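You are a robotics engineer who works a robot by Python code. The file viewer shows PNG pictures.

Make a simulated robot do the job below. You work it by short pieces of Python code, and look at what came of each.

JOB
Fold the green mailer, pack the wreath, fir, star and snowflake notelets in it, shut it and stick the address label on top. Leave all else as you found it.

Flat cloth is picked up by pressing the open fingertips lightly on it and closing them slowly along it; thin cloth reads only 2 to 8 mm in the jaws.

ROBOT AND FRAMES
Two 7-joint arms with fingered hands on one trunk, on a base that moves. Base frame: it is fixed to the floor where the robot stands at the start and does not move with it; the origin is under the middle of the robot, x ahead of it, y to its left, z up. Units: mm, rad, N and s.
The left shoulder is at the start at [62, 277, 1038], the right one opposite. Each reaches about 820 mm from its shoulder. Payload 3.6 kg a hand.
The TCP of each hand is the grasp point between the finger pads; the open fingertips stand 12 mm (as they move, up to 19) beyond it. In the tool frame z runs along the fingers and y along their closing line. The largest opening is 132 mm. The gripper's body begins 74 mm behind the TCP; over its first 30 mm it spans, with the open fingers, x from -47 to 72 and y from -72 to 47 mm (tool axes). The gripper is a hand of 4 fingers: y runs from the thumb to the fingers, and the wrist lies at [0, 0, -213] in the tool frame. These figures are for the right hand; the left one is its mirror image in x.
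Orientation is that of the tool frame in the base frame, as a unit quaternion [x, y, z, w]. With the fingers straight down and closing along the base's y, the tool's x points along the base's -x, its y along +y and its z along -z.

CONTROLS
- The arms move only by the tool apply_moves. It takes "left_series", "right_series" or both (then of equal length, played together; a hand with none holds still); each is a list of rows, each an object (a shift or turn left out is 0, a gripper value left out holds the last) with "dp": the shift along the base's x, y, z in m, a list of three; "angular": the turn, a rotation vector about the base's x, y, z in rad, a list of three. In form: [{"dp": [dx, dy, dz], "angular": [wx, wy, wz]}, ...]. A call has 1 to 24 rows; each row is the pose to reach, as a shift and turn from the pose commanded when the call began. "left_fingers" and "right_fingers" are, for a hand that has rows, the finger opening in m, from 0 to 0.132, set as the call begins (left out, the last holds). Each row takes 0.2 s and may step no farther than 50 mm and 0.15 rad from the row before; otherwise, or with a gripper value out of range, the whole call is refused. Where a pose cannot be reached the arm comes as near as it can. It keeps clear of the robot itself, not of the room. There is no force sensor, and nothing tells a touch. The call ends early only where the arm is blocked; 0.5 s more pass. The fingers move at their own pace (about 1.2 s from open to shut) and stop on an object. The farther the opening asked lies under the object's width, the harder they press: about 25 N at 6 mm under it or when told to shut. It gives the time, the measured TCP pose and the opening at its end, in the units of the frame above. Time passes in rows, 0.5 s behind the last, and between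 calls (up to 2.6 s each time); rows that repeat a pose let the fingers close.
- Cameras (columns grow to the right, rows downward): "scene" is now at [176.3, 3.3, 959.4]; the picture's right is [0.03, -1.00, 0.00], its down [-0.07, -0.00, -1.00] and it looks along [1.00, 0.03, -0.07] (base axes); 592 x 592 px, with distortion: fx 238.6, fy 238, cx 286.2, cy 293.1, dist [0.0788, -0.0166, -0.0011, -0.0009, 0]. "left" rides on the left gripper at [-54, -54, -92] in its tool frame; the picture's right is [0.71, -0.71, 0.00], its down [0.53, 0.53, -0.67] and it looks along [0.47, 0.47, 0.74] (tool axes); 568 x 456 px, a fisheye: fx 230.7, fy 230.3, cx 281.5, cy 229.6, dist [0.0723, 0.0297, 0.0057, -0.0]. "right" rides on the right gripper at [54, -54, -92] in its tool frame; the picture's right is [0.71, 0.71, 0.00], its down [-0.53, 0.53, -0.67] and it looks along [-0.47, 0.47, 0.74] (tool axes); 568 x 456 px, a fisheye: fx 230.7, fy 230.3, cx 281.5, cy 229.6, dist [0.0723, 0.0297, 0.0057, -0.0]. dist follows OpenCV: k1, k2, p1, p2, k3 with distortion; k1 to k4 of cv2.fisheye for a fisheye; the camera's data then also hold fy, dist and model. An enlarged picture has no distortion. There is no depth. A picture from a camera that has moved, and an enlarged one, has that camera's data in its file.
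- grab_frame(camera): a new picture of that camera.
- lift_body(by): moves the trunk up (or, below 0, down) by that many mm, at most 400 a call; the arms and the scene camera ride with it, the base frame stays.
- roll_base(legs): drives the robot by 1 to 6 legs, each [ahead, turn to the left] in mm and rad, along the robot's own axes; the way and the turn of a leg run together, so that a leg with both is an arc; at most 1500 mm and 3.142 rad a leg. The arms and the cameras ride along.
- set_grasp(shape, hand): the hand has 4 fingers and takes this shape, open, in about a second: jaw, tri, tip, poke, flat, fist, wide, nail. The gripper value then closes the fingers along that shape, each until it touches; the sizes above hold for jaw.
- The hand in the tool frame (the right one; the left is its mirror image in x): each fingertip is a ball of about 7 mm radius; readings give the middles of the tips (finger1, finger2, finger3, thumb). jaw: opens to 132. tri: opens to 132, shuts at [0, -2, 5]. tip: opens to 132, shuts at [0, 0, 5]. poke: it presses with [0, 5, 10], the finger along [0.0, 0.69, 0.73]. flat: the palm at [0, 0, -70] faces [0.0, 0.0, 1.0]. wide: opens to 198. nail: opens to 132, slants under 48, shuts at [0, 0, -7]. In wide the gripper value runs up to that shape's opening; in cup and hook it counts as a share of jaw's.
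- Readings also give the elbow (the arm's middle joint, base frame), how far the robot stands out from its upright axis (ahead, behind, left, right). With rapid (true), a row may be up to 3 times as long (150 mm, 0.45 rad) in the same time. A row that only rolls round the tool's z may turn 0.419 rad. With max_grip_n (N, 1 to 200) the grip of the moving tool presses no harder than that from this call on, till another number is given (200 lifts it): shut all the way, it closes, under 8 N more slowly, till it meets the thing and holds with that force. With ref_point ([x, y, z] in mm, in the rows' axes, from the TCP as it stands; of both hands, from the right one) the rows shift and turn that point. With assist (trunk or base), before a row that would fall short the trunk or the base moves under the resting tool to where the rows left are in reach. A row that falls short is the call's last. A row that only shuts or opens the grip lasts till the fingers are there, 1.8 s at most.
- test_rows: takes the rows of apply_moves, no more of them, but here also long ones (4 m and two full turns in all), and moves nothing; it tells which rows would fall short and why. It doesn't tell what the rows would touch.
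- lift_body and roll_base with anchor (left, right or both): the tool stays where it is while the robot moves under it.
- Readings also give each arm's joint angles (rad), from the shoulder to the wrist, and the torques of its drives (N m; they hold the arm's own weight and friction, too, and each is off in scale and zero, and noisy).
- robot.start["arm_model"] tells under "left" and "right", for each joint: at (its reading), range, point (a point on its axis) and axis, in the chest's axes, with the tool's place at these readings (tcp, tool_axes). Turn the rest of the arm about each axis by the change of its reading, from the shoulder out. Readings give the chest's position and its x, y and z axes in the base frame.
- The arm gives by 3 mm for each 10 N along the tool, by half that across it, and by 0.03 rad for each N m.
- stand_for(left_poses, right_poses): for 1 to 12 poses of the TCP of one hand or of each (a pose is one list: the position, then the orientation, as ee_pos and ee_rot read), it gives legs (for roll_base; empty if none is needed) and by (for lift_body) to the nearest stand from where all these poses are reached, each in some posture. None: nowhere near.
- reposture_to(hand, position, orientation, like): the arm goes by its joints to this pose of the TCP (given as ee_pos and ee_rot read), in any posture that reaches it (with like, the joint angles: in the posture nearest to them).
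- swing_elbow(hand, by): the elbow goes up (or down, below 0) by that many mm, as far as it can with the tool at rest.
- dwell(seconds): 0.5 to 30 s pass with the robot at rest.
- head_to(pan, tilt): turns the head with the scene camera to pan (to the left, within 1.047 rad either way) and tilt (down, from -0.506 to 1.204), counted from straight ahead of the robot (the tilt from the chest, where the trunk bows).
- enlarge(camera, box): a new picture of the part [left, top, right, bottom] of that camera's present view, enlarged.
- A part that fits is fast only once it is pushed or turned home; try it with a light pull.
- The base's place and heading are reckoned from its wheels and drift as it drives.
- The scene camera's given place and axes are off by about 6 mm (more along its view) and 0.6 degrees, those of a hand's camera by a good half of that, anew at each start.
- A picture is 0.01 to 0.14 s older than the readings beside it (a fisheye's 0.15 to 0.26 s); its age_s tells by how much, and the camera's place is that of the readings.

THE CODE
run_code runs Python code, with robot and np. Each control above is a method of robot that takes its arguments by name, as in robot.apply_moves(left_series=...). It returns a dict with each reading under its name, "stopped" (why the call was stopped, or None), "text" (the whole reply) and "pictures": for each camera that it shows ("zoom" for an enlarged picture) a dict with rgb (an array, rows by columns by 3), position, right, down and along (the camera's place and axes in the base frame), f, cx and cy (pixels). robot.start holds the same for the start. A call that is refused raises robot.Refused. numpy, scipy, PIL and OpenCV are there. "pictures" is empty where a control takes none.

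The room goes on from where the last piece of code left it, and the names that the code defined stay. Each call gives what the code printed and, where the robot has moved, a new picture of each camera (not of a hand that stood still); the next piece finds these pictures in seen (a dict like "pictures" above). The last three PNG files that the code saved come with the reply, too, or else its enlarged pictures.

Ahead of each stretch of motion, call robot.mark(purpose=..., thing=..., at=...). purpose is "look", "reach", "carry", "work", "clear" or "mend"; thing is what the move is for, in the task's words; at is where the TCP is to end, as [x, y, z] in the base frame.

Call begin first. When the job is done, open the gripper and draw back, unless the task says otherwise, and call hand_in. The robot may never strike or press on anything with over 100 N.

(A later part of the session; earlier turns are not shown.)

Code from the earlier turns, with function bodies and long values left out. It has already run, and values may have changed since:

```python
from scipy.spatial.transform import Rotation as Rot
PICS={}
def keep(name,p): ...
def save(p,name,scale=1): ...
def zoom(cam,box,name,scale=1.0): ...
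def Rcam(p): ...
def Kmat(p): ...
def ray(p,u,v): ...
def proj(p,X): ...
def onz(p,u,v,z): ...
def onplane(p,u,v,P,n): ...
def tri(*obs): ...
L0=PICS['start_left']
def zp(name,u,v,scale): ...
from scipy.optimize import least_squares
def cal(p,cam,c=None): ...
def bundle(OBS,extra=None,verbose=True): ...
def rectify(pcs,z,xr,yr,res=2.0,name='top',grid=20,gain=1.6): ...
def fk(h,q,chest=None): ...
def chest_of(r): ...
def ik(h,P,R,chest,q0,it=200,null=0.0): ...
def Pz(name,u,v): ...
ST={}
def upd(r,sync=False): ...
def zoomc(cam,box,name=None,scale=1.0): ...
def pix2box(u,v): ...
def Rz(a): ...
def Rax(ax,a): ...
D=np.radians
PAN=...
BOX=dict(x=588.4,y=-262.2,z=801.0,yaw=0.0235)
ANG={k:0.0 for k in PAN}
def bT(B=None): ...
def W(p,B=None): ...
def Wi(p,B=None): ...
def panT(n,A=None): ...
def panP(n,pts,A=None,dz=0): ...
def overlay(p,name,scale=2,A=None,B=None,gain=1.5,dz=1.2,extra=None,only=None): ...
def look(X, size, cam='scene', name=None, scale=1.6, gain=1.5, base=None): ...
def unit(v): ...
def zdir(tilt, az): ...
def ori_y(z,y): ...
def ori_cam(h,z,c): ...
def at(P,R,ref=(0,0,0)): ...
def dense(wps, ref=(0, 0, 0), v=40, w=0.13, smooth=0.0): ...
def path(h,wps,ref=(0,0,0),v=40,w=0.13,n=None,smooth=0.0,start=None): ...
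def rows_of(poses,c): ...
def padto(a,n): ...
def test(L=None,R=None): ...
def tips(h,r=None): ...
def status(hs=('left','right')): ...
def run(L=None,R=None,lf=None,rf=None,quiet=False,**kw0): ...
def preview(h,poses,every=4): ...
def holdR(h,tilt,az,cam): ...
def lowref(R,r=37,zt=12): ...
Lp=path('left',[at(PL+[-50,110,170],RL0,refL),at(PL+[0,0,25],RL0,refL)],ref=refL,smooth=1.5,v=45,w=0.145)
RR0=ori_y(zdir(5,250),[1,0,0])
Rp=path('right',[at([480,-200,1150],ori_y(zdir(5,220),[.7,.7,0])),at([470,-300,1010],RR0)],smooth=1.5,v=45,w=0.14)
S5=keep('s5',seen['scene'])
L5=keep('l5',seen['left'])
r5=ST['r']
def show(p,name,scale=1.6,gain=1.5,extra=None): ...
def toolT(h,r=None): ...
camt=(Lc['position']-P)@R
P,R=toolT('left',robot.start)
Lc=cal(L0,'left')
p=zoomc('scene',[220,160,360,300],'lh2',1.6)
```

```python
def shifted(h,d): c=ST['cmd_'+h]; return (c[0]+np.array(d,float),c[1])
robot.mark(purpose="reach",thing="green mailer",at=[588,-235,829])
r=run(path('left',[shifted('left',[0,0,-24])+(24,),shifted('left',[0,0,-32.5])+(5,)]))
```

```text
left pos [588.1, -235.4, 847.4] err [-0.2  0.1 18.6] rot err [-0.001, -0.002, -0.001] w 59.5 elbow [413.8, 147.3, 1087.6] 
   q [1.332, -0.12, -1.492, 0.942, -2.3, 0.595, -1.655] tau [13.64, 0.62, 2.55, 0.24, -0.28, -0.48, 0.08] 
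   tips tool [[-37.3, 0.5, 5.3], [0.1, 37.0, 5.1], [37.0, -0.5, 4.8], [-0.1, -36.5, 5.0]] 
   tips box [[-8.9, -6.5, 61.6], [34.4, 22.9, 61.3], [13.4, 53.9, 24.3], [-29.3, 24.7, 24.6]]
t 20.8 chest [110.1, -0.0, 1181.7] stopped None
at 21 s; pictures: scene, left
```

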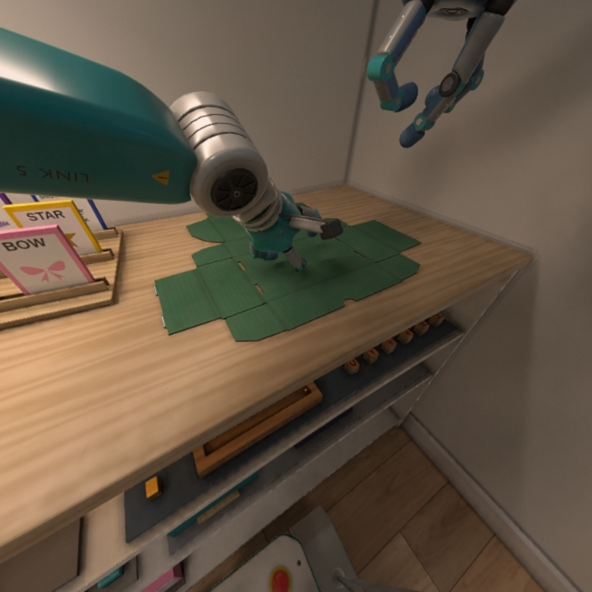

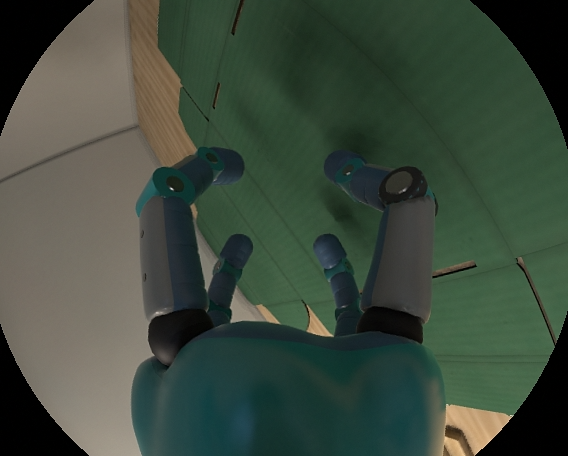

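```python
print(r['text']); print(ST['cmd_left'][0])
g=robot.grab_frame(camera='left'); print(g['text']); print(g['pictures']['left']['position'], seen['left']['position'], L5['position'])
```

```text
time: 20.8
left_ee_pos: [588.1, -235.4, 847.4]
left_ee_rot: [0.708, 0.593, -0.033, 0.382]
left_width: 59.5
left_shape: jaw
left_fingertips: [[-37.3, 0.5, 5.3], [0.1, 37.0, 5.1], [37.0, -0.5, 4.8], [-0.1, -36.5, 5.0]]
left_joint angles: [1.332, -0.12, -1.492, 0.942, -2.3, 0.595, -1.655]
left_joint torques: [13.64, 0.62, 2.55, 0.24, -0.28, -0.48, 0.08]
left_elbow: [413.8, 147.3, 1087.6]
left hand out of reach, approached as far as the arm can: row 1 (row 1: the arm would meet the robot's body; short by 8.0 mm and 0.0 rad)
right_ee_pos: [468.4, -299.8, 1010.9]
right_ee_rot: [0.708, 0.705, 0.037, -0.017]
right_width: 0.0
right_shape: poke
right_fingertips: [[18.4, -0.3, -27.5], [0.5, 19.1, -27.9], [-19.0, 0.1, -27.4], [-1.1, -0.3, 4.9]]
right_joint angles: [1.351, 1.48, -1.243, 2.238, 1.728, -1.372, 1.054]
right_joint torques: [11.04, 4.24, 6.65, -1.78, 0.02, 0.15, -0.08]
right_elbow: [294.5, -548.8, 1255.8]
left joints allow a turn about the tool's z of: [0.0, -0.349]
trunk travel left (down, up): [-460.0, 216.0]
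robot x, y, heading: [106.9, -1.0, 0.006]
stands out: [532.0, 257.0, 359.0, 620.0]
chest position: [110.1, -0.0, 1181.7]
chest axes: [[0.9998, 0.0023, -0.0193], [-0.0023, 1.0, 0.0001], [0.0193, -0.0001, 0.9998]]
head pan, tilt: [-0.499, 0.7]
[ 588.3 -235.5  828.8]
taken
[ 488.6 -225.5  912.4] [ 488.6 -225.5  912.4] [ 489.1 -224.   925.5]
at 21 s; pictures: none, as the robot has not moved
```

```python
def sync(h): r=ST['r']; ST['cmd_'+h]=toolT(h,r)
sync('left')
def run(L=None,R=None,lf=None,rf=None,quiet=False,check=True,**kw0):
    if check and not test(L,R): print('NOT RUN'); return None
    n=max(len(x) for x in (L,R) if x is not None); L,R=padto(L,n),padto(R,n); k=int(np.ceil(n/24)); cuts=np.linspace(0,n,k+1).round().astype(int)
    for a,b in zip(cuts[:-1],cuts[1:]):
        kw=dict(kw0)
        if L: kw['left_series']=rows_of(L[a:b],ST['cmd_left'])
        if R: kw['right_series']=rows_of(R[a:b],ST['cmd_right'])
        if lf is not None and a==0: kw['left_fingers']=lf/1000
        if rf is not None and a==0: kw['right_fingers']=rf/1000
        r=robot.apply_moves(**kw); ST['r']=r
        if L: ST['cmd_left']=L[b-1][:2]
        if R: ST['cmd_right']=R[b-1][:2]
        odd=[l for l in r['text'].split('\n') if 'reach' in l or 'block' in l or 'stop' in l or 'back' in l]
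        if r['stopped'] or odd:
            print('STOPPED',r['stopped'],odd,'chunk',a,b)
            if not quiet: status([h for h,x in (('left',L),('right',R)) if x])
            if L: sync('left')
            if R: sync('right')
            return None
    if not quiet: status([h for h,x in (('left',L),('right',R)) if x])
    return r
def holdpose(h,X,Y,tilt,az,press=2.0,r=37,B=None,camside=None):
    camside=camside or (90 if h=='left' else -90)
    R=holdR(h,tilt,az,[np.cos(D(az+camside)),np.sin(D(az+camside)),0]); ref=lowref(R,r,5); P=W([X,Y,0],B); P[2]=ZT+7-press; return at(P,R,ref)
ZT=802.3
for (Y,tilt,az) in ((35,45,125),(45,45,115),(55,45,115),(55,45,105),(65,45,110),(55,50,105),(45,55,105)):
    print(Y,tilt,az,end=' '); test(path('left',[holdpose('left',-5,Y,tilt,az)],v=10))
```

```text
35 45 125 2 rows: left hand would fall short: row 1, 2 (row 1: the arm would meet the robot's body; short by 9.0 mm and 0.0 rad; the last pose is in reach with the trunk moved by -50.0 mm; with assist the robot looks for a place from which the rows are in reach)
left fingertips at the last pose, as now bent (base frame): [[583.0, -273.0, 846.0], [625.0, -243.0, 846.0], [604.0, -214.0, 809.0], [561.0, -243.0, 809.0]]
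45 45 115 2 rows: every row is in reach
55 45 115 3 rows: every row is in reach
55 45 105 3 rows: every row is in reach
65 45 110 4 rows: every row is in reach
55 50 105 3 rows: every row is in reach
45 55 105 3 rows: every row is in reach
at 21 s; pictures: scene
```

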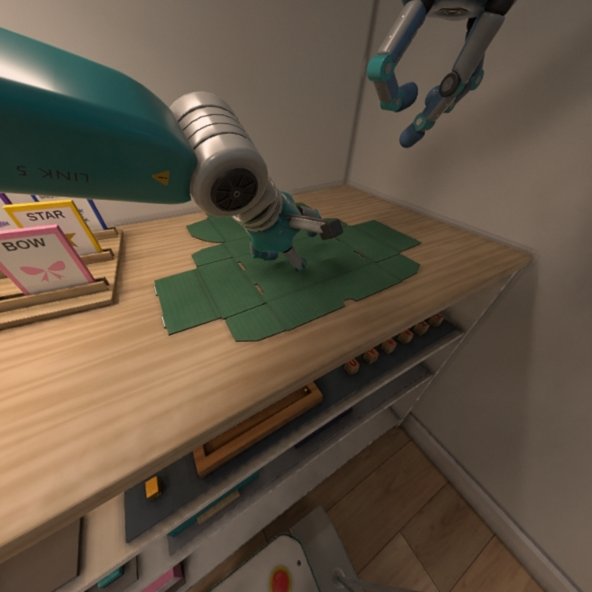

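```python
def fingerpts(r,z,kappa=0.12):
    # planar finger: returns base,PIP,DIP,tip as (r,z)
    def f(x):
        a,b=x; p=np.array([36.,-75]); out=[p]
        for L,an in ((43,a),(28,a-b),(19,a-b-kappa*b)): p=p+L*np.array([np.sin(an),np.cos(an)]); out.append(p)
        return np.array(out)
    s=least_squares(lambda x:f(x)[-1]-[r,z],[0.4,0.7],bounds=([-1,0],[2,2.5])); return f(s.x)
_HC={}
def handspheres(h,shape='jaw',w=60):
    key=(h,shape,round(w))
    if key in _HC: return _HC[key]
    sx=1 if h=='right' else -1; dirs=[(sx,0),(0,1),(-sx,0),(0,-1)]; S=[]
    if shape=='jaw': F=[fingerpts(w/2+7,5)]*4
    elif shape=='poke': c=np.array([[36,-75],[58.7,-38.8],[37,-20.5],[18.5,-27.7]]); F=[c,c,c,np.array([[36,-75],[25.4,-32.8],[12.6,-7.9],[0,5]])]
    elif shape=='tip': o=fingerpts(96,-9); c=fingerpts(w/2+7,5); F=[o,c,o,c]
    elif shape=='nail': o=fingerpts(96,-9); c=fingerpts(w/2+7,NAILZ(w),NAILK); F=[o,c,o,c]
    for k,(d,f) in enumerate(zip(dirs,F)):
        for a,b,rad in zip(f[:-1],f[1:],(8.5,7.5,7.2)):
            for s in np.linspace(0,1,6)[1:]:
                p=a+s*(b-a); S.append([d[0]*p[0],d[1]*p[0],p[1],rad,k])
        S.append([d[0]*35,d[1]*35,-84,12,4])
    for z,rad in ((-104,40),(-125,40),(-150,40),(-180,42),(-213,48)): S.append([0,0,z,rad,4])
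    S+= [[sx*61,-61,-101,17,5],[sx*45,-45,-104,10,5],[sx*33,-33,-106,10,5]]
    _HC[key]=np.array(S); return _HC[key]
NAILZ=lambda w:-7; NAILK=0.6
def placed(h,pose,shape,w): S=handspheres(h,shape,w).copy(); S[:,:3]=S[:,:3]@pose[1].T+pose[0]; return S
def polydist(P2,poly):
    poly=np.array(poly,float); d=np.full(len(P2),1e9); ins=np.zeros(len(P2),bool)
    for a,b in zip(poly,np.roll(poly,-1,0)):
        ab=b-a; t=np.clip((P2-a)@ab/(ab@ab),0,1); d=np.minimum(d,np.linalg.norm(P2-a-t[:,None]*ab,axis=1))
        if a[1]!=b[1]: ins^=((a[1]>P2[:,1])!=(b[1]>P2[:,1]))&(P2[:,0]<a[0]+(P2[:,1]-a[1])*ab[0]/ab[1])
    return np.where(ins,0,d)
PARTS=['f1','f2','f3','th','body','cam']
def clear(h,pose,shape,w,A=None,B=None,thr=12,skip=()):
    S=placed(h,pose,shape,w); Pb=Wi(S[:,:3],B); out={}
    for n in PAN:
        if n in skip: continue
        R,t=panT(n,A); Pl=(Pb-t)@R; d=np.hypot(polydist(Pl[:,:2],PAN[n][3]),Pl[:,2])-S[:,3]-1.3
        for k in range(6):
            m=d[S[:,4]==k].min()
            if m<thr: out[n+':'+PARTS[k]]=round(float(m),1)
    return out
def hh(pl,sl,wl,pr,sr,wr):
    A=placed('left',pl,sl,wl);B=placed('right',pr,sr,wr); d=np.linalg.norm(A[:,None,:3]-B[None,:,:3],axis=2)-A[:,None,3]-B[None,:,3]; i,j=np.unravel_index(d.argmin(),d.shape); return round(float(d.min()),1),PARTS[int(A[i,4])],PARTS[int(B[j,4])]
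def angs(base=None,**k): a=dict(base or ANG); a.update(k); return a
print(fingerpts(37,5),fingerpts(7,5))
for (X,Y,tilt,az,w) in ((0,55,45,105,60),(10,55,45,100,60),(15,55,45,95,60),(10,55,45,95,30),(10,55,45,95,0),(-15,55,45,100,30),(-15,55,45,100,60),(-15,55,30,100,30)):
    hp=holdpose('left',X,Y,tilt,az,r=w/2+7)
    print(X,Y,tilt,az,w,'\n  front120',clear('left',hp,'jaw',w,angs(front=120),skip=['base']),'\n  back110',clear('left',hp,'jaw',w,angs(front=90,back=110),skip=['base']))
```

```text
[[ 36.  -75. ]
 [ 57.  -37.5]
 [ 46.2 -11.6]
 [ 37.    5. ]] [[ 36.  -75. ]
 [ 35.9 -32. ]
 [ 19.4  -9.4]
 [  7.    5. ]]
0 55 45 105 60 
  front120 {'front:f1': 7.3, 'front:th': -9.0, 'front:body': 1.8, 'efL:th': 1.4, 'efL:body': 3.9} 
  back110 {'back:f2': 1.6, 'lid:f2': -8.4, 'lid:body': 1.7, 'dL:body': -3.4}
10 55 45 100 60 
  front120 {'front:th': 3.6, 'front:body': 9.0, 'efL:th': 7.4, 'efL:body': 11.1} 
  back110 {'back:f2': -5.5, 'back:f3': 7.7, 'lid:f2': -9.0, 'lid:f3': 11.7, 'lid:body': -10.2, 'ebL:f3': 9.5, 'dL:f3': 10.4, 'dL:body': -20.9}
15 55 45 95 60 
  front120 {'front:th': 11.9} 
  back110 {'back:f2': -8.1, 'back:f3': -0.6, 'back:body': 4.9, 'lid:f2': -7.0, 'lid:f3': 3.2, 'lid:body': -16.7, 'ebL:f3': 1.2, 'ebL:body': 5.9, 'dL:f3': 1.9, 'dL:body': -31.8}
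10 55 45 95 30 
  front120 {'front:f1': 11.7, 'front:th': 10.5, 'efL:th': 11.0, 'efL:body': 11.3} 
  back110 {'front:cam': 11.5, 'back:f2': -1.4, 'back:f3': 10.3, 'back:body': 11.4, 'lid:f2': -7.7, 'lid:body': -9.6, 'ebL:f3': 9.8, 'ebL:body': 8.0, 'dL:body': -21.1}
10 55 45 95 0 
  front120 {'efL:body': 9.1} 
  back110 {'front:cam': 6.7, 'back:f2': 5.2, 'lid:f2': -0.4, 'lid:body': -6.6, 'efL:cam': 7.1, 'ebL:body': 8.2, 'dL:f2': 9.8, 'dL:body': -17.3}
-15 55 45 100 30 
  front120 {'front:f1': -8.8, 'front:th': -9.0, 'front:body': 1.9, 'efL:th': -3.6, 'efL:body': -0.3} 
  back110 {'front:th': 7.3, 'front:body': 10.7, 'efL:th': 11.3, 'efL:body': 8.9, 'dL:body': 7.2}
-15 55 45 100 60 
  front120 {'front:f1': -7.2, 'front:th': -8.5, 'front:body': 4.2, 'efL:th': 2.6, 'efL:body': 5.3} 
  back110 {'front:th': 1.3, 'front:body': 10.9, 'lid:f2': 3.6, 'efL:th': 11.8, 'efL:body': 11.5, 'dL:body': 2.0}
-15 55 30 100 30 
  front120 {'front:f1': -8.4, 'front:th': -9.7, 'front:body': 11.4, 'efL:th': 8.8} 
  back110 {'front:th': 8.0, 'lid:body': 1.7, 'tuck:body': 5.5, 'dL:body': -8.2}
at 21 s; pictures: none, as the robot has not moved
```

```python
for (X,Y,tilt,az,w) in ((-15,50,45,125,60),(-25,50,45,120,60),(-25,50,45,130,60),(-20,55,45,135,60),(-30,45,45,120,60),(-20,50,50,130,60)):
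    hp=holdpose('left',X,Y,tilt,az,r=w/2+7)
    print(X,Y,tilt,az,w,'back120',clear('left',hp,'jaw',w,angs(back=120),skip=['base'],thr=20),end=' '); test(path('left',[hp],v=10))
```

```text
-15 50 45 125 60 back120 {'front:th': 13.9, 'back:f2': 2.2, 'lid:f2': -9.2, 'lid:body': 4.5, 'outL:f3': 17.5, 'dL:f2': 19.7, 'dL:body': 10.6} 3 rows: every row is in reach
-25 50 45 120 60 back120 {'front:th': 8.3, 'back:f2': 12.7, 'lid:f2': -5.1, 'lid:body': 10.5, 'outL:f3': 17.9, 'dL:body': 13.3} 3 rows: every row is in reach
-25 50 45 130 60 back120 {'front:th': 8.8, 'back:f2': 11.6, 'lid:f2': -3.9, 'lid:body': 15.9, 'outL:f3': 17.3} 3 rows: every row is in reach
-20 55 45 135 60 back120 {'front:th': 11.6, 'back:f2': 6.5, 'lid:f2': -7.2, 'lid:body': 14.4, 'outL:f3': 14.7, 'dL:f2': 18.1, 'dL:body': 16.5} 3 rows: every row is in reach
-30 45 45 120 60 back120 {'front:th': 5.7, 'back:f2': 17.7, 'lid:f2': -0.8, 'lid:body': 14.8, 'outL:f3': 19.8, 'dL:body': 17.7} 3 rows: every row is in reach
-20 50 50 130 60 back120 {'front:th': 9.1, 'back:f2': 9.5, 'lid:f2': -5.1, 'lid:body': 17.6, 'outL:f3': 13.6, 'dL:body': 19.0} 3 rows: every row is in reach
at 21 s; pictures: scene
```

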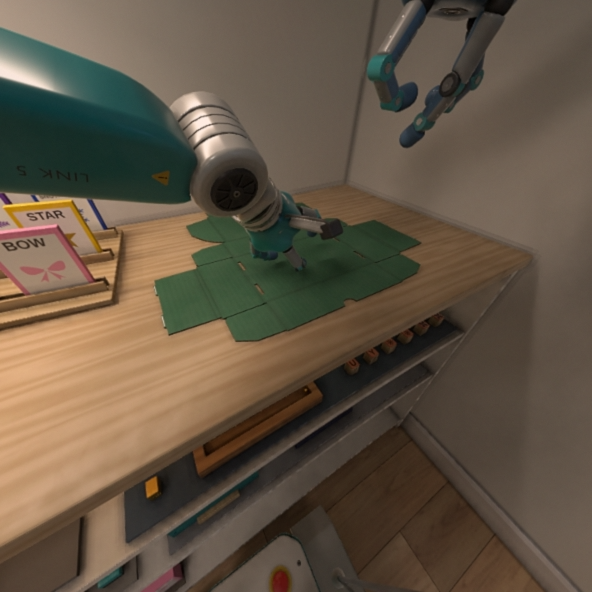

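```python
hp=holdpose('left',-25,50,45,125,press=2.0); up=(hp[0]+[0,0,9],hp[1])
robot.mark(purpose="reach",thing="green mailer",at=hp[0].round().tolist())
r=run(path('left',[up+(15,),hp+(5,)]))
```

```text
4 rows: every row is in reach
left pos [571.4, -226.1, 831.9] err [ 0.6 -1.   2.6] rot err [-0.004, -0.001, 0.001] w 58.8 elbow [414.1, 165.6, 1073.7] 
   q [1.283, -0.086, -1.511, 1.042, -2.421, 0.621, -1.552] tau [11.9, 0.7, 1.68, -0.11, -0.1, -0.02, -0.04] 
   tips tool [[-37.3, 0.5, 5.3], [0.1, 37.0, 5.1], [37.0, -0.5, 4.8], [-0.1, -35.4, 4.7]] 
   tips box [[-25.2, 3.3, 46.2], [17.9, 32.7, 45.8], [-3.2, 63.5, 8.7], [-45.0, 34.4, 9.9]]
t 21.9 chest [109.6, 0.2, 1181.7] stopped None
at 22 s; pictures: scene, left
```

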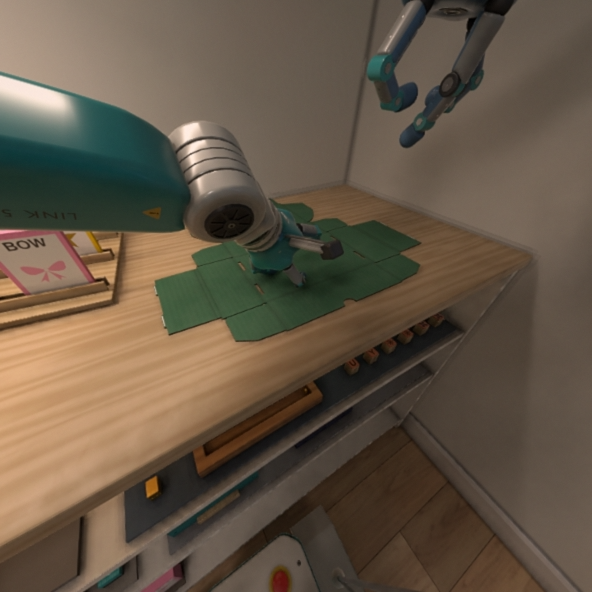

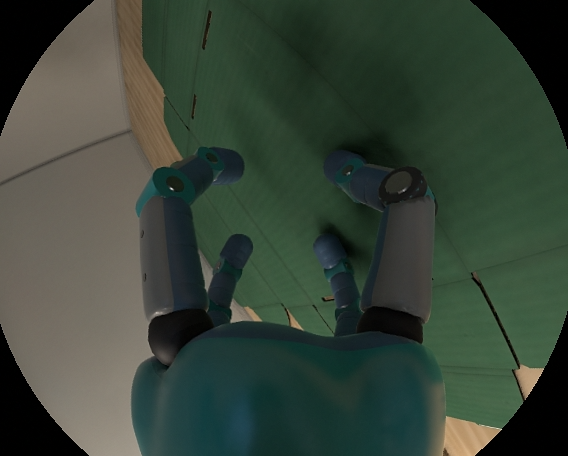

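```python
def carry(pose,B0,B1):
    R0,t0=bT(B0);R1,t1=bT(B1); Rr=R1@R0.T; return (Rr@(pose[0]-t0)+t1,Rr@pose[1])
c=shifted('left',[0,0,-0.8]); B1=dict(BOX,x=548,y=-236,yaw=0.012); B2=dict(BOX,x=502,y=-155,yaw=0.0)
Lp=path('left',[carry(c,BOX,dict(BOX,x=582,y=-260))+(8,),carry(c,BOX,B1)+(20,),carry(c,BOX,dict(B2,x=505,y=-162))+(22,),carry(c,BOX,B2)+(9,)],smooth=0.6)
robot.mark(purpose="carry",thing="green mailer",at=Lp[-1][0].round().tolist())
r=run(Lp)
if r: BOX.update(B2); p=look(W([30,-40,0]),330); overlay(p,'ov',2)
```

```text
8 rows: every row is in reach
left pos [483.4, -119.5, 832.4] err [-1.9 -2.   3.9] rot err [-0.009, 0.004, 0.004] w 60.9 elbow [422.9, 288.7, 1047.8] 
   q [1.119, 0.288, -1.541, 1.765, -2.763, 0.887, -1.283] tau [10.55, 2.01, 0.68, 0.79, 0.35, 0.31, -0.08] 
   tips tool [[-37.3, 0.5, 5.3], [0.1, 37.0, 5.1], [37.5, 0.4, 6.1], [-0.1, -37.6, 5.1]] 
   tips box [[-111.3, 112.2, 46.9], [-67.6, 140.8, 46.1], [-86.8, 171.4, 8.2], [-132.3, 143.4, 9.2]]
t 24.0 chest [109.7, -0.0, 1181.7] stopped None
at 24 s; pictures: scene, left, ov.png
```

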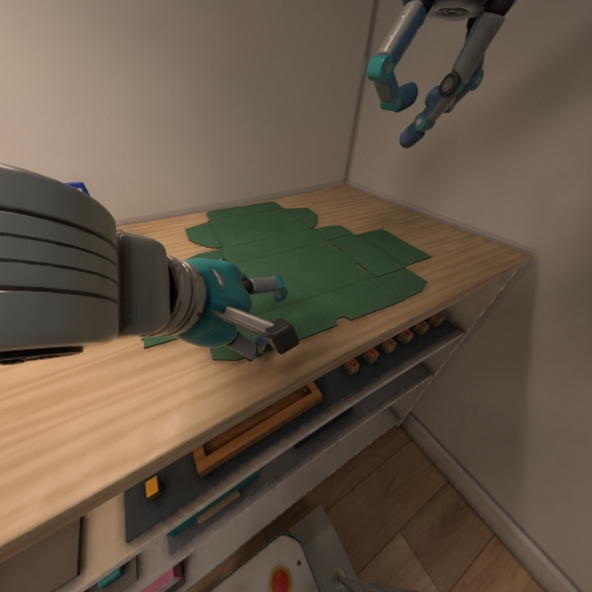

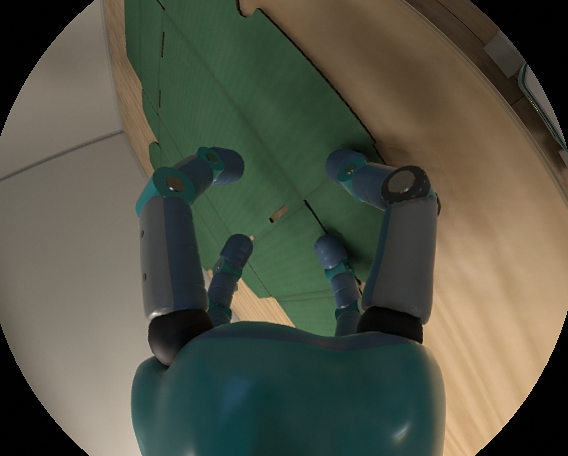

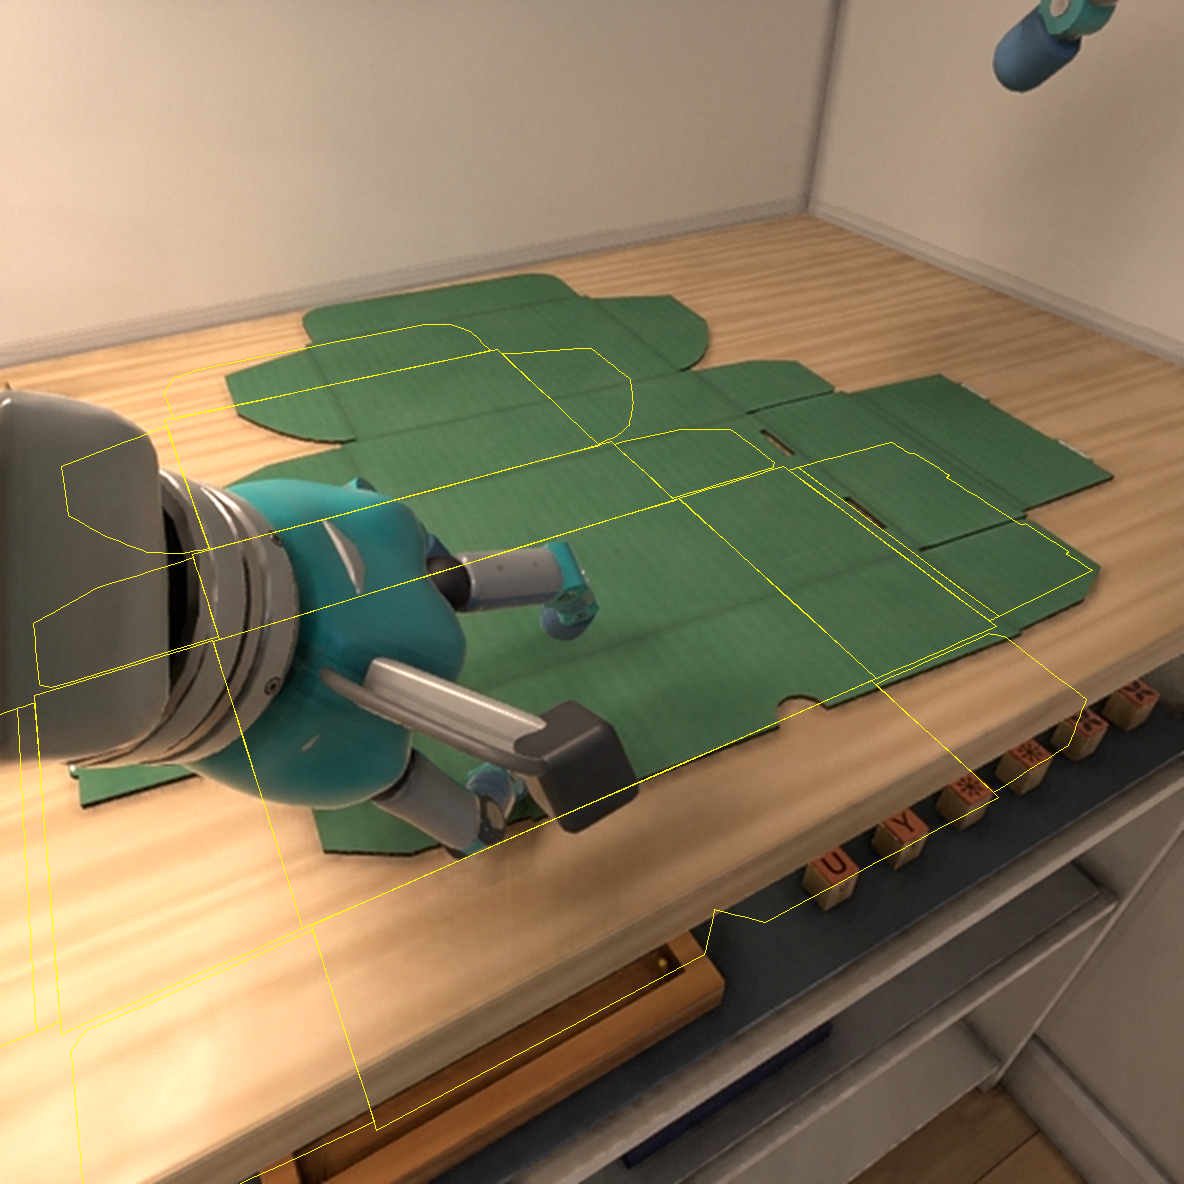

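```python
def fit(picks,free=('x','y','yaw'),apply=True,dz=1.2):
    def mk(x):
        B=dict(BOX);A=dict(ANG)
        for k,v in zip(free,x): (B if k in B else A)[k]=v
        return B,A
    def res(x):
        B,A=mk(x); r=[]
        for pk in picks:
            p,u,v,s,n,xy=pk[:6]; d=pk[6] if len(pk)>6 else dz
            X=W(panP(n,[xy],A,d),B)[0]; o,dr=ray(p,(u+.5)/s-.5,(v+.5)/s-.5); e=(X-o)-dr*((X-o)@dr); r+=list(e)
        return np.array(r)
    x0=[(BOX if k in BOX else ANG)[k] for k in free]
    s=least_squares(res,x0,x_scale=[0.01 if k=='yaw' else 1 for k in free]); B,A=mk(s.x)
    print({k:round(float(v),4 if k=='yaw' else 1) for k,v in zip(free,s.x)},'res mm',np.linalg.norm(s.fun.reshape(-1,3),axis=1))
    if apply: BOX.update(B);ANG.update(A)
fit([(p,1113,477,2,'inR',(-65,-247.7)),(p,942,375,2,'inR',(65,-247.7)),(p,80,804,2,'inL',(-65,247.7)),(p,226,376,2,'dL',(249.5,158)),(p,672,295,2,'dR',(249.5,-158)),(p,324,850,2,'efL',(-118.4,177))])
overlay(p,'ov',2)
# gravity model from link masses, fitted on free-air readings
FREE=[]
def gcols(h,r):
    P,Rt,pts,axs=fk(h,r[h+'_joint angles'],chest_of(r)); cols=[]
    for c,nj in ((0.5*(pts[1]+pts[3]),3),(pts[3],3),(0.5*(pts[3]+pts[5]),5),(pts[5],5),(pts[5]+Rt[:,2]*100,7)):
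        t=np.array([np.cross(c-pts[j],[0,0,9.81])@axs[j]/1000 if j<nj else 0 for j in range(7)]); cols.append(t)
    return np.array(cols).T
def Jv(h,r,pt=None):
    P,Rt,pts,axs=fk(h,r[h+'_joint angles'],chest_of(r)); P=P if pt is None else pt; return np.cross(axs,P-pts).T/1000
A=np.vstack([gcols(h,x) for h in ('left','right') for x in (robot.start,r5)]); b=np.concatenate([x[h+'_joint torques'] for h in ('left','right') for x in (robot.start,r5)])
from scipy.optimize import nnls
MASS=nnls(A,b)[0]; print(MASS,(A@MASS-b).reshape(4,7).round(2))
def force(h,r=None):
    r=r or ST['r']; t=np.array(r[h+'_joint torques'])-gcols(h,r)@MASS; w=1/np.array([.6,.6,.4,.3,.1,.1,.05])
    return -np.linalg.lstsq(Jv(h,r).T*w[:,None],t*w,rcond=None)[0]
print(force('left'),force('left',r5),force('right'))
```

```text
{'x': 563.5, 'y': -238.0, 'yaw': -0.0525} res mm [1.1 0.1 0.4 0.9 0.2 0.1]
[6.1 0.  0.  1.7 0. ] [[ 0.7  0.8  2.   0.5  0.1  0.1  0. ]
 [ 0.3  0.2  1.8  0.3  0.2  0.4 -0.1]
 [-0.7  0.2 -1.4  0.6 -0.1 -0.1  0.1]
 [-1.1  0.3 -1.2  0.8 -0.1 -0.2  0. ]]
[-1.7  3.6 10. ] [-5.   7.9  6.6] [-0.6 -0.1 -4.2]
at 24 s; pictures: ov.png
```

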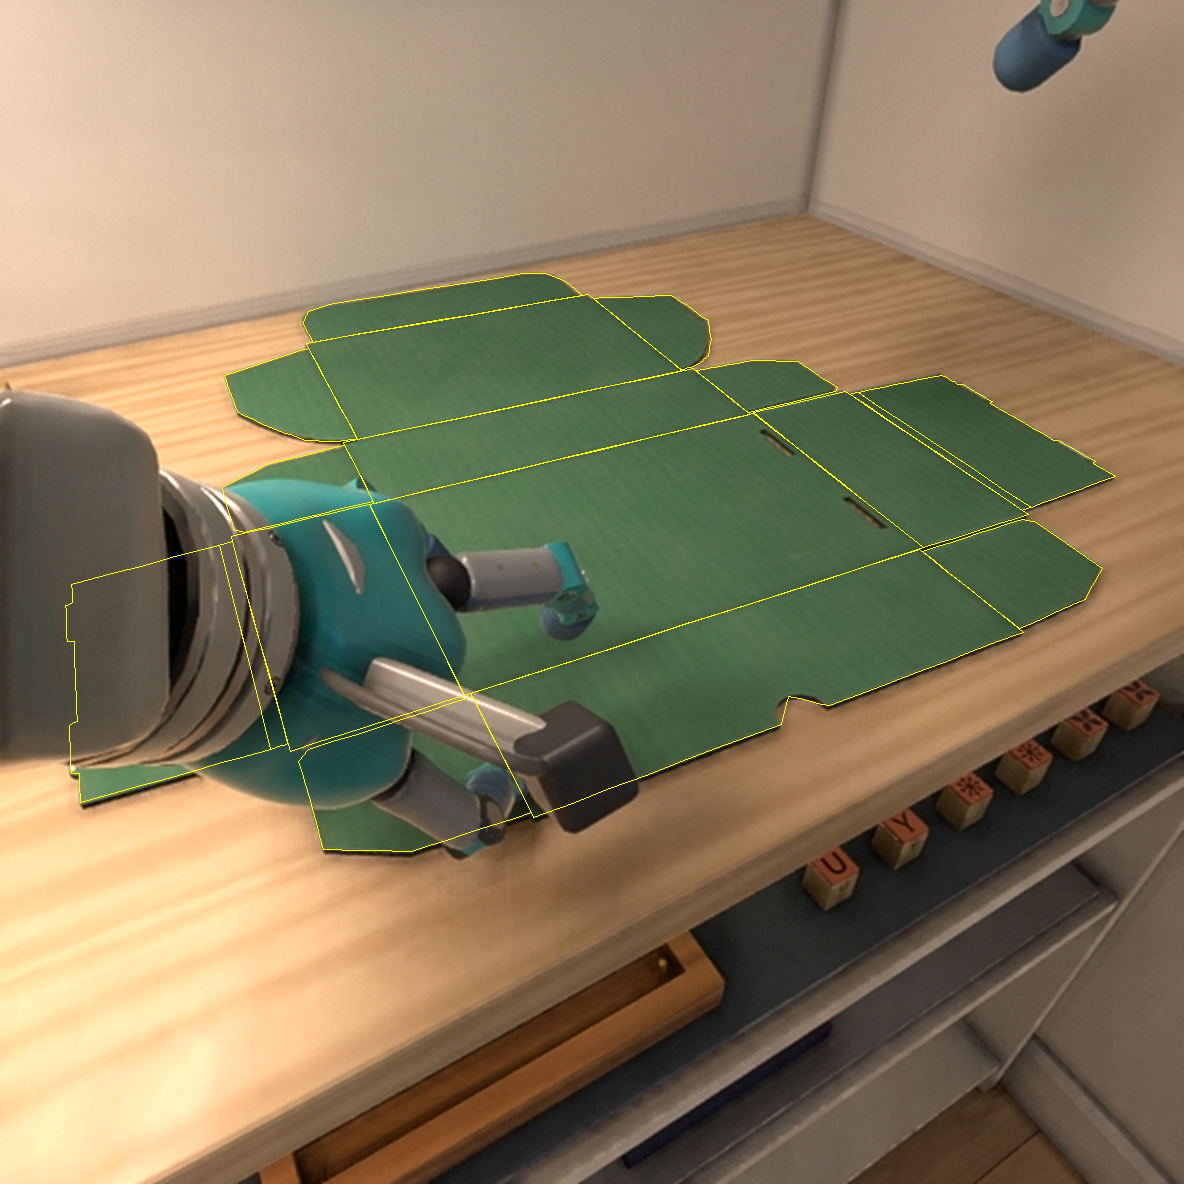

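```python
def az_(a): return a+np.degrees(BOX['yaw'])
def bd(v): return Rz(BOX['yaw'])@np.array(v,float)
robot.mark(purpose="reach",thing="front wall of the green mailer",at=[425,-325,850])
r=upd(robot.set_grasp(shape='nail',hand='right')); status(['right'])
hp=holdpose('left',15,58,45,az_(100),press=3.0,r=22)
print(clear('left',hp,'jaw',30,angs(front=125),skip=['base'],thr=20))
Lp=path('left',[shifted('left',[5,-5,25])+(20,),(hp[0]+[-10,10,25],hp[1],40),(hp[0]+[0,0,8],hp[1],15),hp+(5,)],smooth=0.5)
test(Lp)
```

```text
right pos [468.0, -299.7, 1011.0] err [-2.   0.3  1. ] rot err [-0.006, 0.002, -0.003] w 129.5 elbow [294.5, -548.8, 1255.8] 
   q [1.351, 1.48, -1.243, 2.238, 1.728, -1.372, 1.054] tau [11.39, 4.72, 6.88, -1.68, 0.14, 0.13, -0.09] 
   tips tool [[93.4, 0.3, -7.0], [0.2, 69.9, 5.8], [-93.8, -0.4, -7.3], [0.7, -71.1, 6.7]] 
   tips box [[-96.6, 25.9, 224.1], [-22.2, -62.7, 206.2], [-88.1, -160.6, 210.1], [-163.0, -68.8, 201.4]]
t 24.9 chest [109.7, 0.1, 1181.7] stopped None
{'front:f1': 14.2, 'front:th': 4.3, 'front:body': 7.2, 'efL:th': 5.1, 'efL:body': 6.4, 'outL:f3': 11.7, 'outL:th': 18.8}
8 rows: every row is in reach
at 25 s; pictures: scene, right
```

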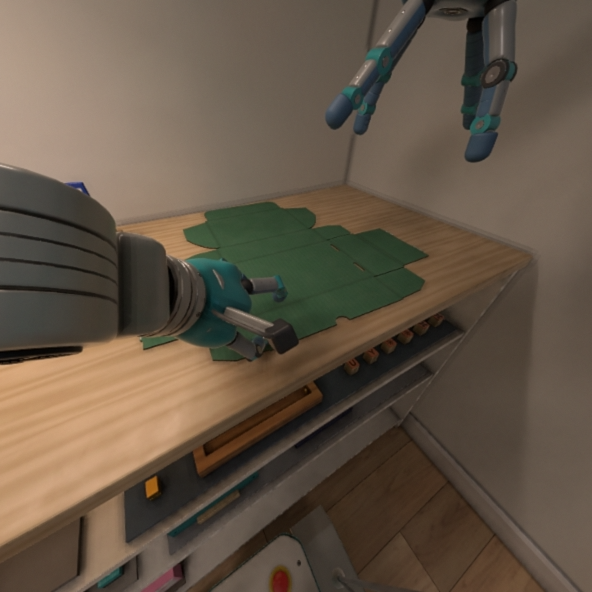

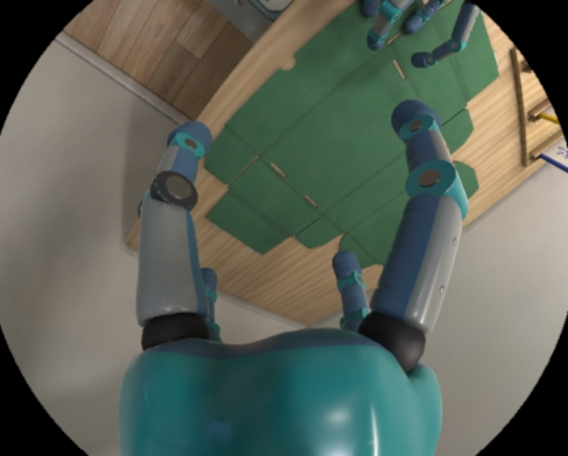

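```python
def forkR(tilt,az):  # thumb (scoop finger) on the side the wrist leans to
    return ori_y(zdir(tilt,az),-np.array([np.cos(D(az)),np.sin(D(az)),0])+np.array([0,0,np.tan(D(min(tilt,89)))]))
Rf=forkR(18,az_(180)); th=np.array([0,-29,-5.])
Rp=path('right',[at(W([-120,-90,110]),Rf,th),at(W([-150,-85,30]),Rf,th)+(25,)],smooth=0.8,n=len(Lp))
print([hh(a,'jaw',40,b,'nail',60) for a,b in zip(padto(Lp,len(Rp)),Rp)])
preview('right',Rp)
r=run(Lp,Rp,lf=30,rf=44)
```

```text
[(105.1, 'f1', 'f1'), (75.7, 'f1', 'f1'), (59.2, 'f1', 'f1'), (58.3, 'f1', 'f1'), (69.9, 'f1', 'f1'), (80.1, 'f1', 'f1'), (84.8, 'cam', 'f1'), (90.7, 'cam', 'f1')]
0 tcp [ 469. -307.  982.] q [1.28, 1.5, -1.28, 2.3, 1.55, -1.28, 1.12] elbow [ 287. -555. 1246.] wrist [ 445. -319. 1193.] err 0.1 0.0
4 tcp [ 457. -321.  887.] q [1.03, 1.45, -1.42, 2.42, 0.91, -1.15, 1.43] elbow [ 282. -562. 1198.] wrist [ 392. -317. 1089.] err 0.0 0.0
7 tcp [ 438. -317.  835.] q [0.91, 1.37, -1.48, 2.39, 0.71, -1.13, 1.52] elbow [ 285. -559. 1163.] wrist [ 373. -313. 1038.] err 0.0 0.0
8 rows: every row is in reach
left pos [583.3, -190.2, 824.2] err [ 0.9 -1.9  3.4] rot err [0.0, 0.005, 0.003] w 29.9 elbow [425.7, 188.7, 1082.7] 
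   q [1.295, 0.012, -1.531, 0.867, -1.262, 0.497, -3.004] tau [13.37, 1.26, 1.38, -0.79, -0.13, -0.24, -0.02] 
   tips tool [[-20.7, -0.2, 4.8], [0.7, 22.3, 5.0], [20.9, -0.6, 4.5], [0.5, -21.0, 4.0]] 
   tips box [[5.2, 32.7, 30.1], [35.8, 37.5, 30.4], [30.0, 58.8, 9.2], [1.6, 54.0, 9.7]]
right pos [436.4, -318.2, 835.8] err [-1.9 -1.7  0.6] rot err [-0.002, 0.005, -0.004] w 42.1 elbow [286.4, -560.5, 1162.3] 
   q [0.88, 1.37, -1.447, 2.398, 0.71, -1.155, 1.513] tau [8.83, 6.86, 4.86, -0.05, -0.28, 0.06, -0.08] 
   tips tool [[95.1, 0.3, -8.2], [0.5, 28.9, -6.9], [-95.0, -0.2, -7.8], [-0.2, -28.6, -5.9]] 
   tips box [[-124.6, 8.4, 42.4], [-97.3, -86.3, 50.2], [-125.6, -181.7, 42.4], [-151.7, -86.9, 31.7]]
t 27.3 chest [109.5, -0.1, 1181.8] stopped None
at 27 s; pictures: scene, right, left
```

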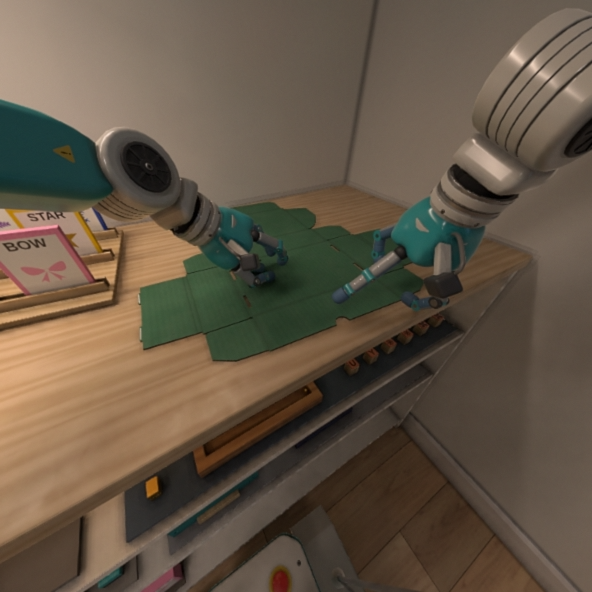

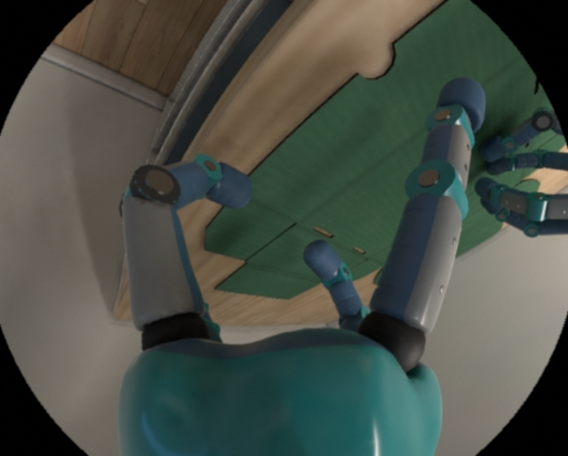

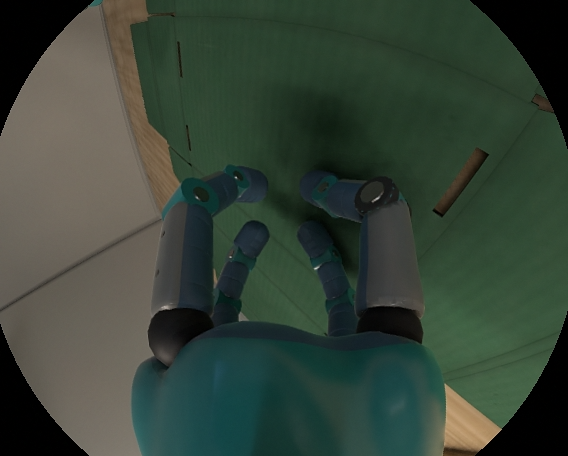

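```python
def show(p,name,scale=1.6,gain=1.5,extra=None):
    overlay(dict(p,rgb=p['rgb'].astype(float)),name,scale,gain=gain,only=[],extra=extra)
p=look(tips('right')[3],80); show(p,'a',gain=1.8,extra=tips('right')); PICS['n1']=p
p=zoomc('right',[150,130,270,250]); show(p,'b',gain=1.6,extra=tips('right')); PICS['n2']=p
p=look(W([-40,-40,0]),330); overlay(p,'ov',2)
```

```text
at 27 s; pictures: a.png, b.png, ov.png
```

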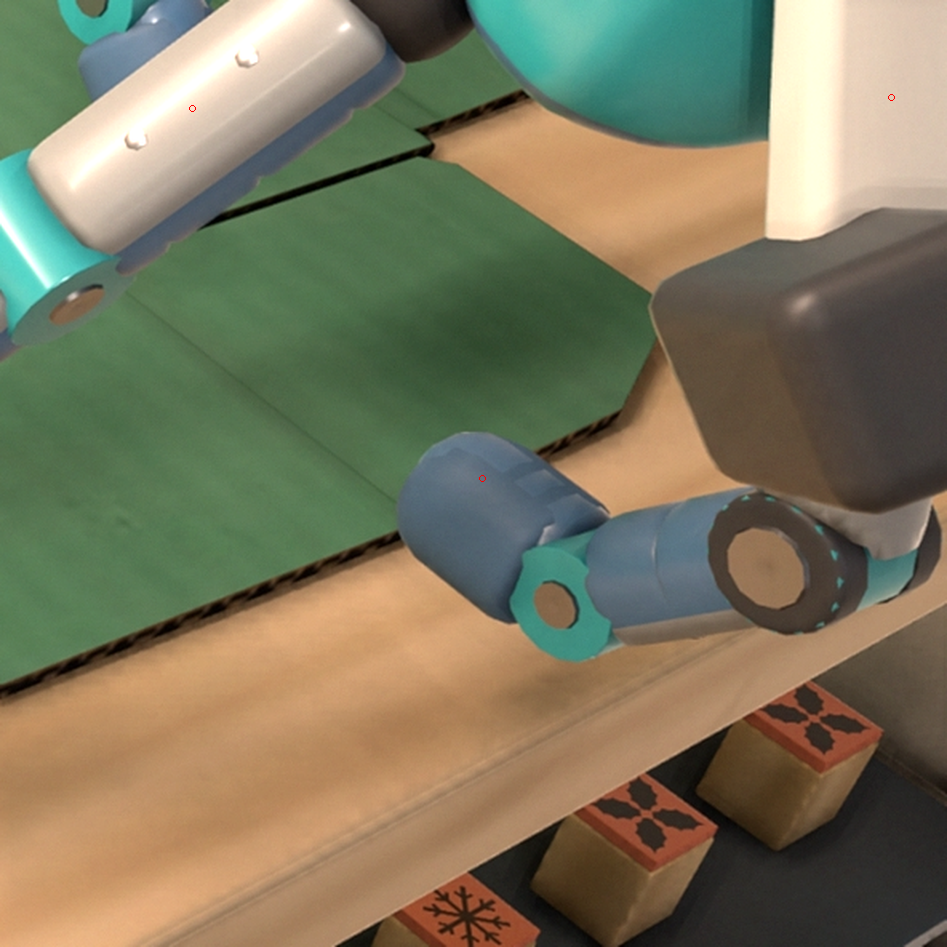

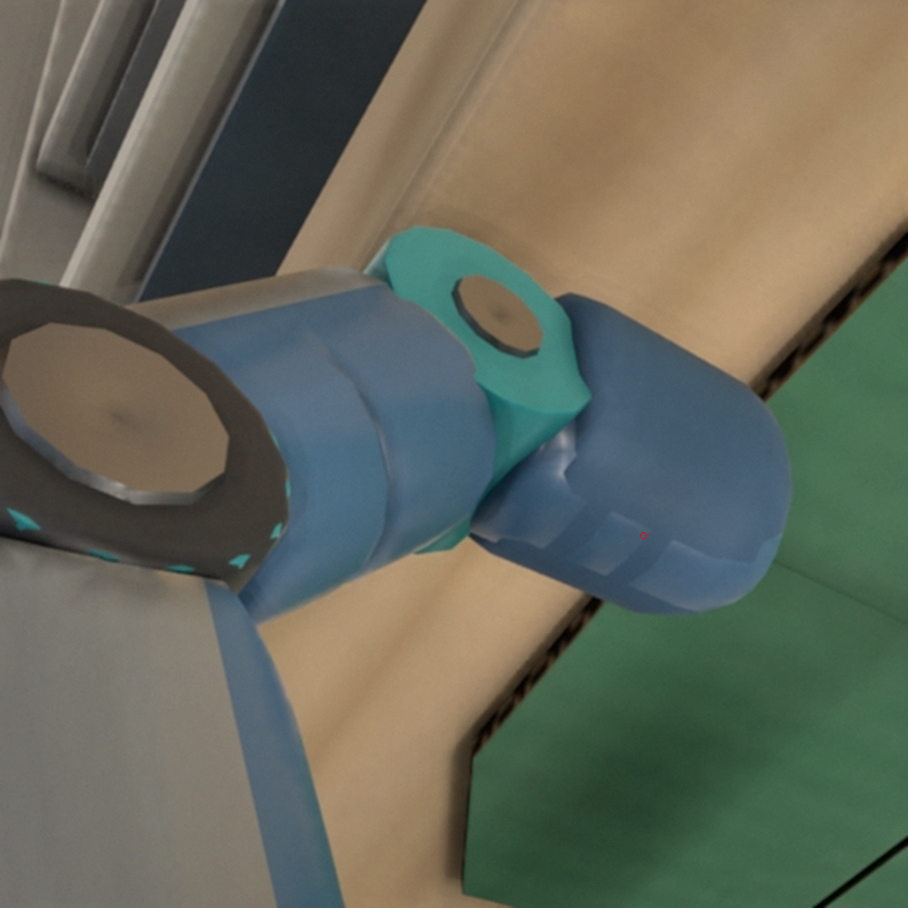

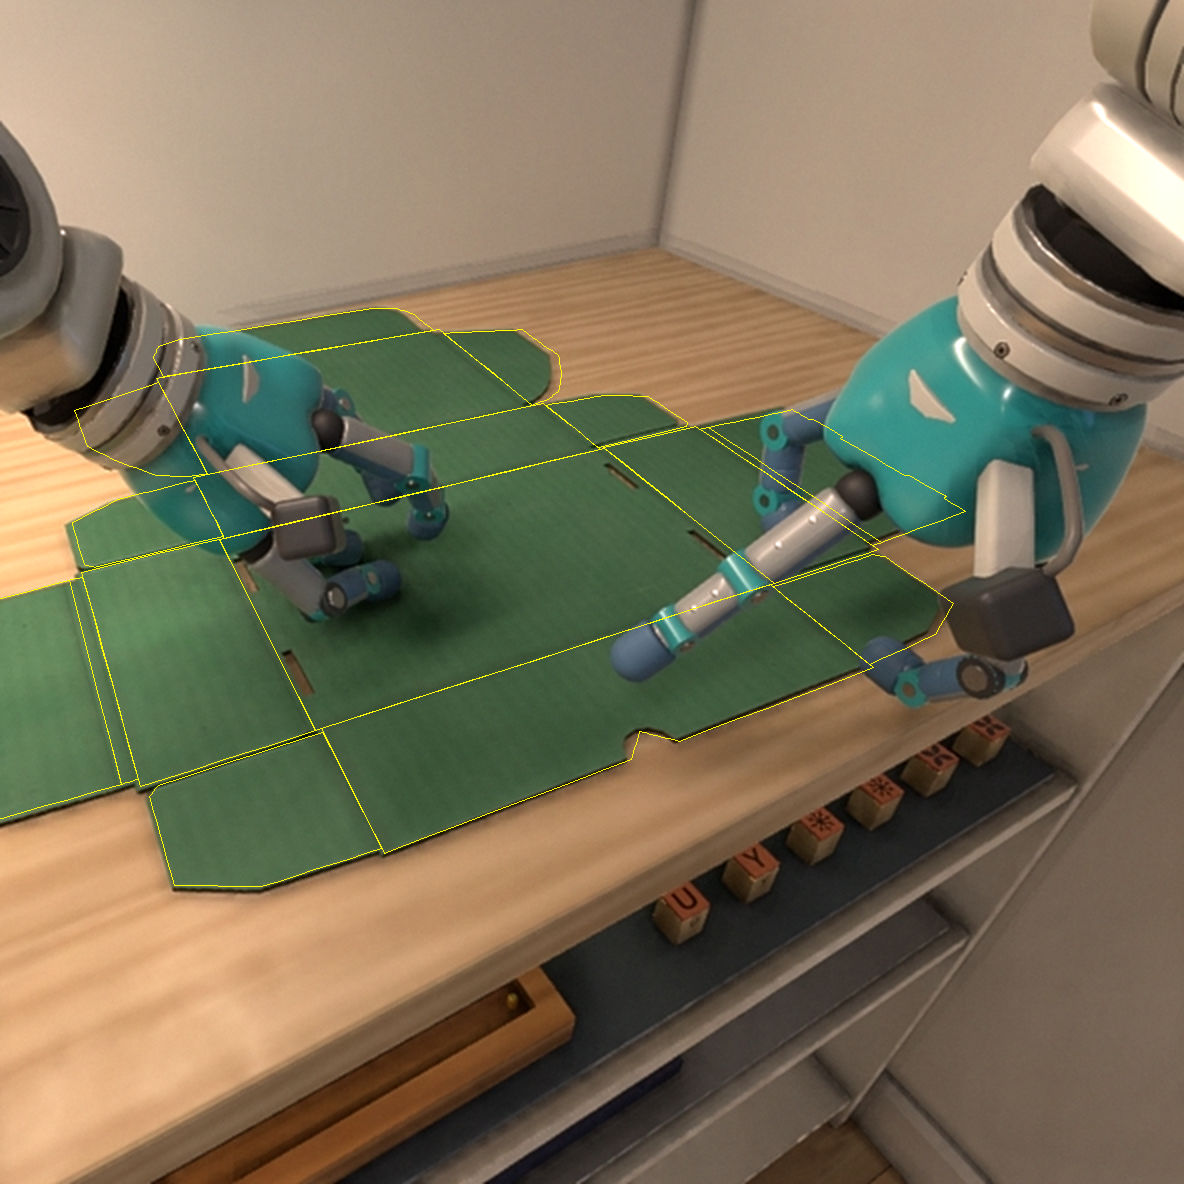

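```python
def U(p,u,v,s=1.6): return (p,(u+.5)/s-.5,(v+.5)/s-.5)
P,R=toolT('right')
for n,a,b in (('DIP',(556,603),(500,314)),('PIP',(768,566),(118,415)),('ball',(462,497),(668,495))):
    X,e=tri(U(PICS['n1'],*a),U(PICS['n2'],*b)); print(n,(X-P)@R,Wi(X),e)
X,e=tri(U(PICS['n1'],622,409),U(PICS['n2'],474,755)); print('ear corner',X,e)
fit([(p,174,888,2,'efL',(-118.4,177)),(p,384,852,2,'front',(-135.7,110.5)),(p,516,330,2,'dR',(249.5,-158)),(p,66,524,2,'ebL',(118.4,177)),(PICS['n1'],622,409,1.6,'efR',(-131,-151.5)),(PICS['n2'],474,755,1.6,'efR',(-131,-151.5))])
```

```text
DIP [ 11.1 -46.4 -13.8] [-171.   -75.5   33.7] [1.0, 1.0]
PIP [  8.3 -57.2 -36.2] [-188.1  -78.1   51.8] [0.6, 0.6]
ball [  3.1 -29.3  -5. ] [-152.1  -83.6   30.6] [0.2, 0.2]
ear corner [ 414.9 -354.5  823.4] [0.3, 0.3]
{'x': 565.4, 'y': -236.3, 'yaw': -0.0422} res mm [0.9 0.5 1.  0.1 0.5 2.4]
at 27 s; pictures: none, as the robot has not moved
```

```python
Rf=forkR(9,az_(180)); th=np.array([0,-28.6,-5.9])
robot.mark(purpose="reach",thing="front wall of the green mailer",at=at(W([-150,-85,7]),Rf,th)[0].round().tolist())
r=run(R=path('right',[at(W([-150,-85,15]),Rf,th)+(15,),at(W([-150,-85,6.5]),Rf,th)+(5,)],ref=th))
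p=look(tips('right')[3],70); show(p,'a',gain=1.8,extra=tips('right'))
```

```text
3 rows: every row is in reach
right pos [439.8, -316.9, 807.6] err [-1.3 -0.8  1.5] rot err [-0.001, 0.003, -0.002] w 42.7 elbow [304.3, -547.8, 1152.9] 
   q [0.946, 1.307, -1.506, 2.25, 0.923, -1.094, 1.375] tau [9.84, 7.33, 5.66, 0.27, -0.21, 0.09, -0.02] 
   tips tool [[94.3, -0.5, -8.6], [0.5, 28.9, -6.9], [-93.4, -0.4, -8.2], [-0.2, -28.6, -5.9]] 
   tips box [[-123.7, 8.5, 14.9], [-94.6, -85.4, 17.9], [-123.9, -179.2, 14.7], [-151.3, -86.0, 8.0]]
t 28.4 chest [109.0, -0.2, 1179.4] stopped None
at 28 s; pictures: scene, right, a.png
```

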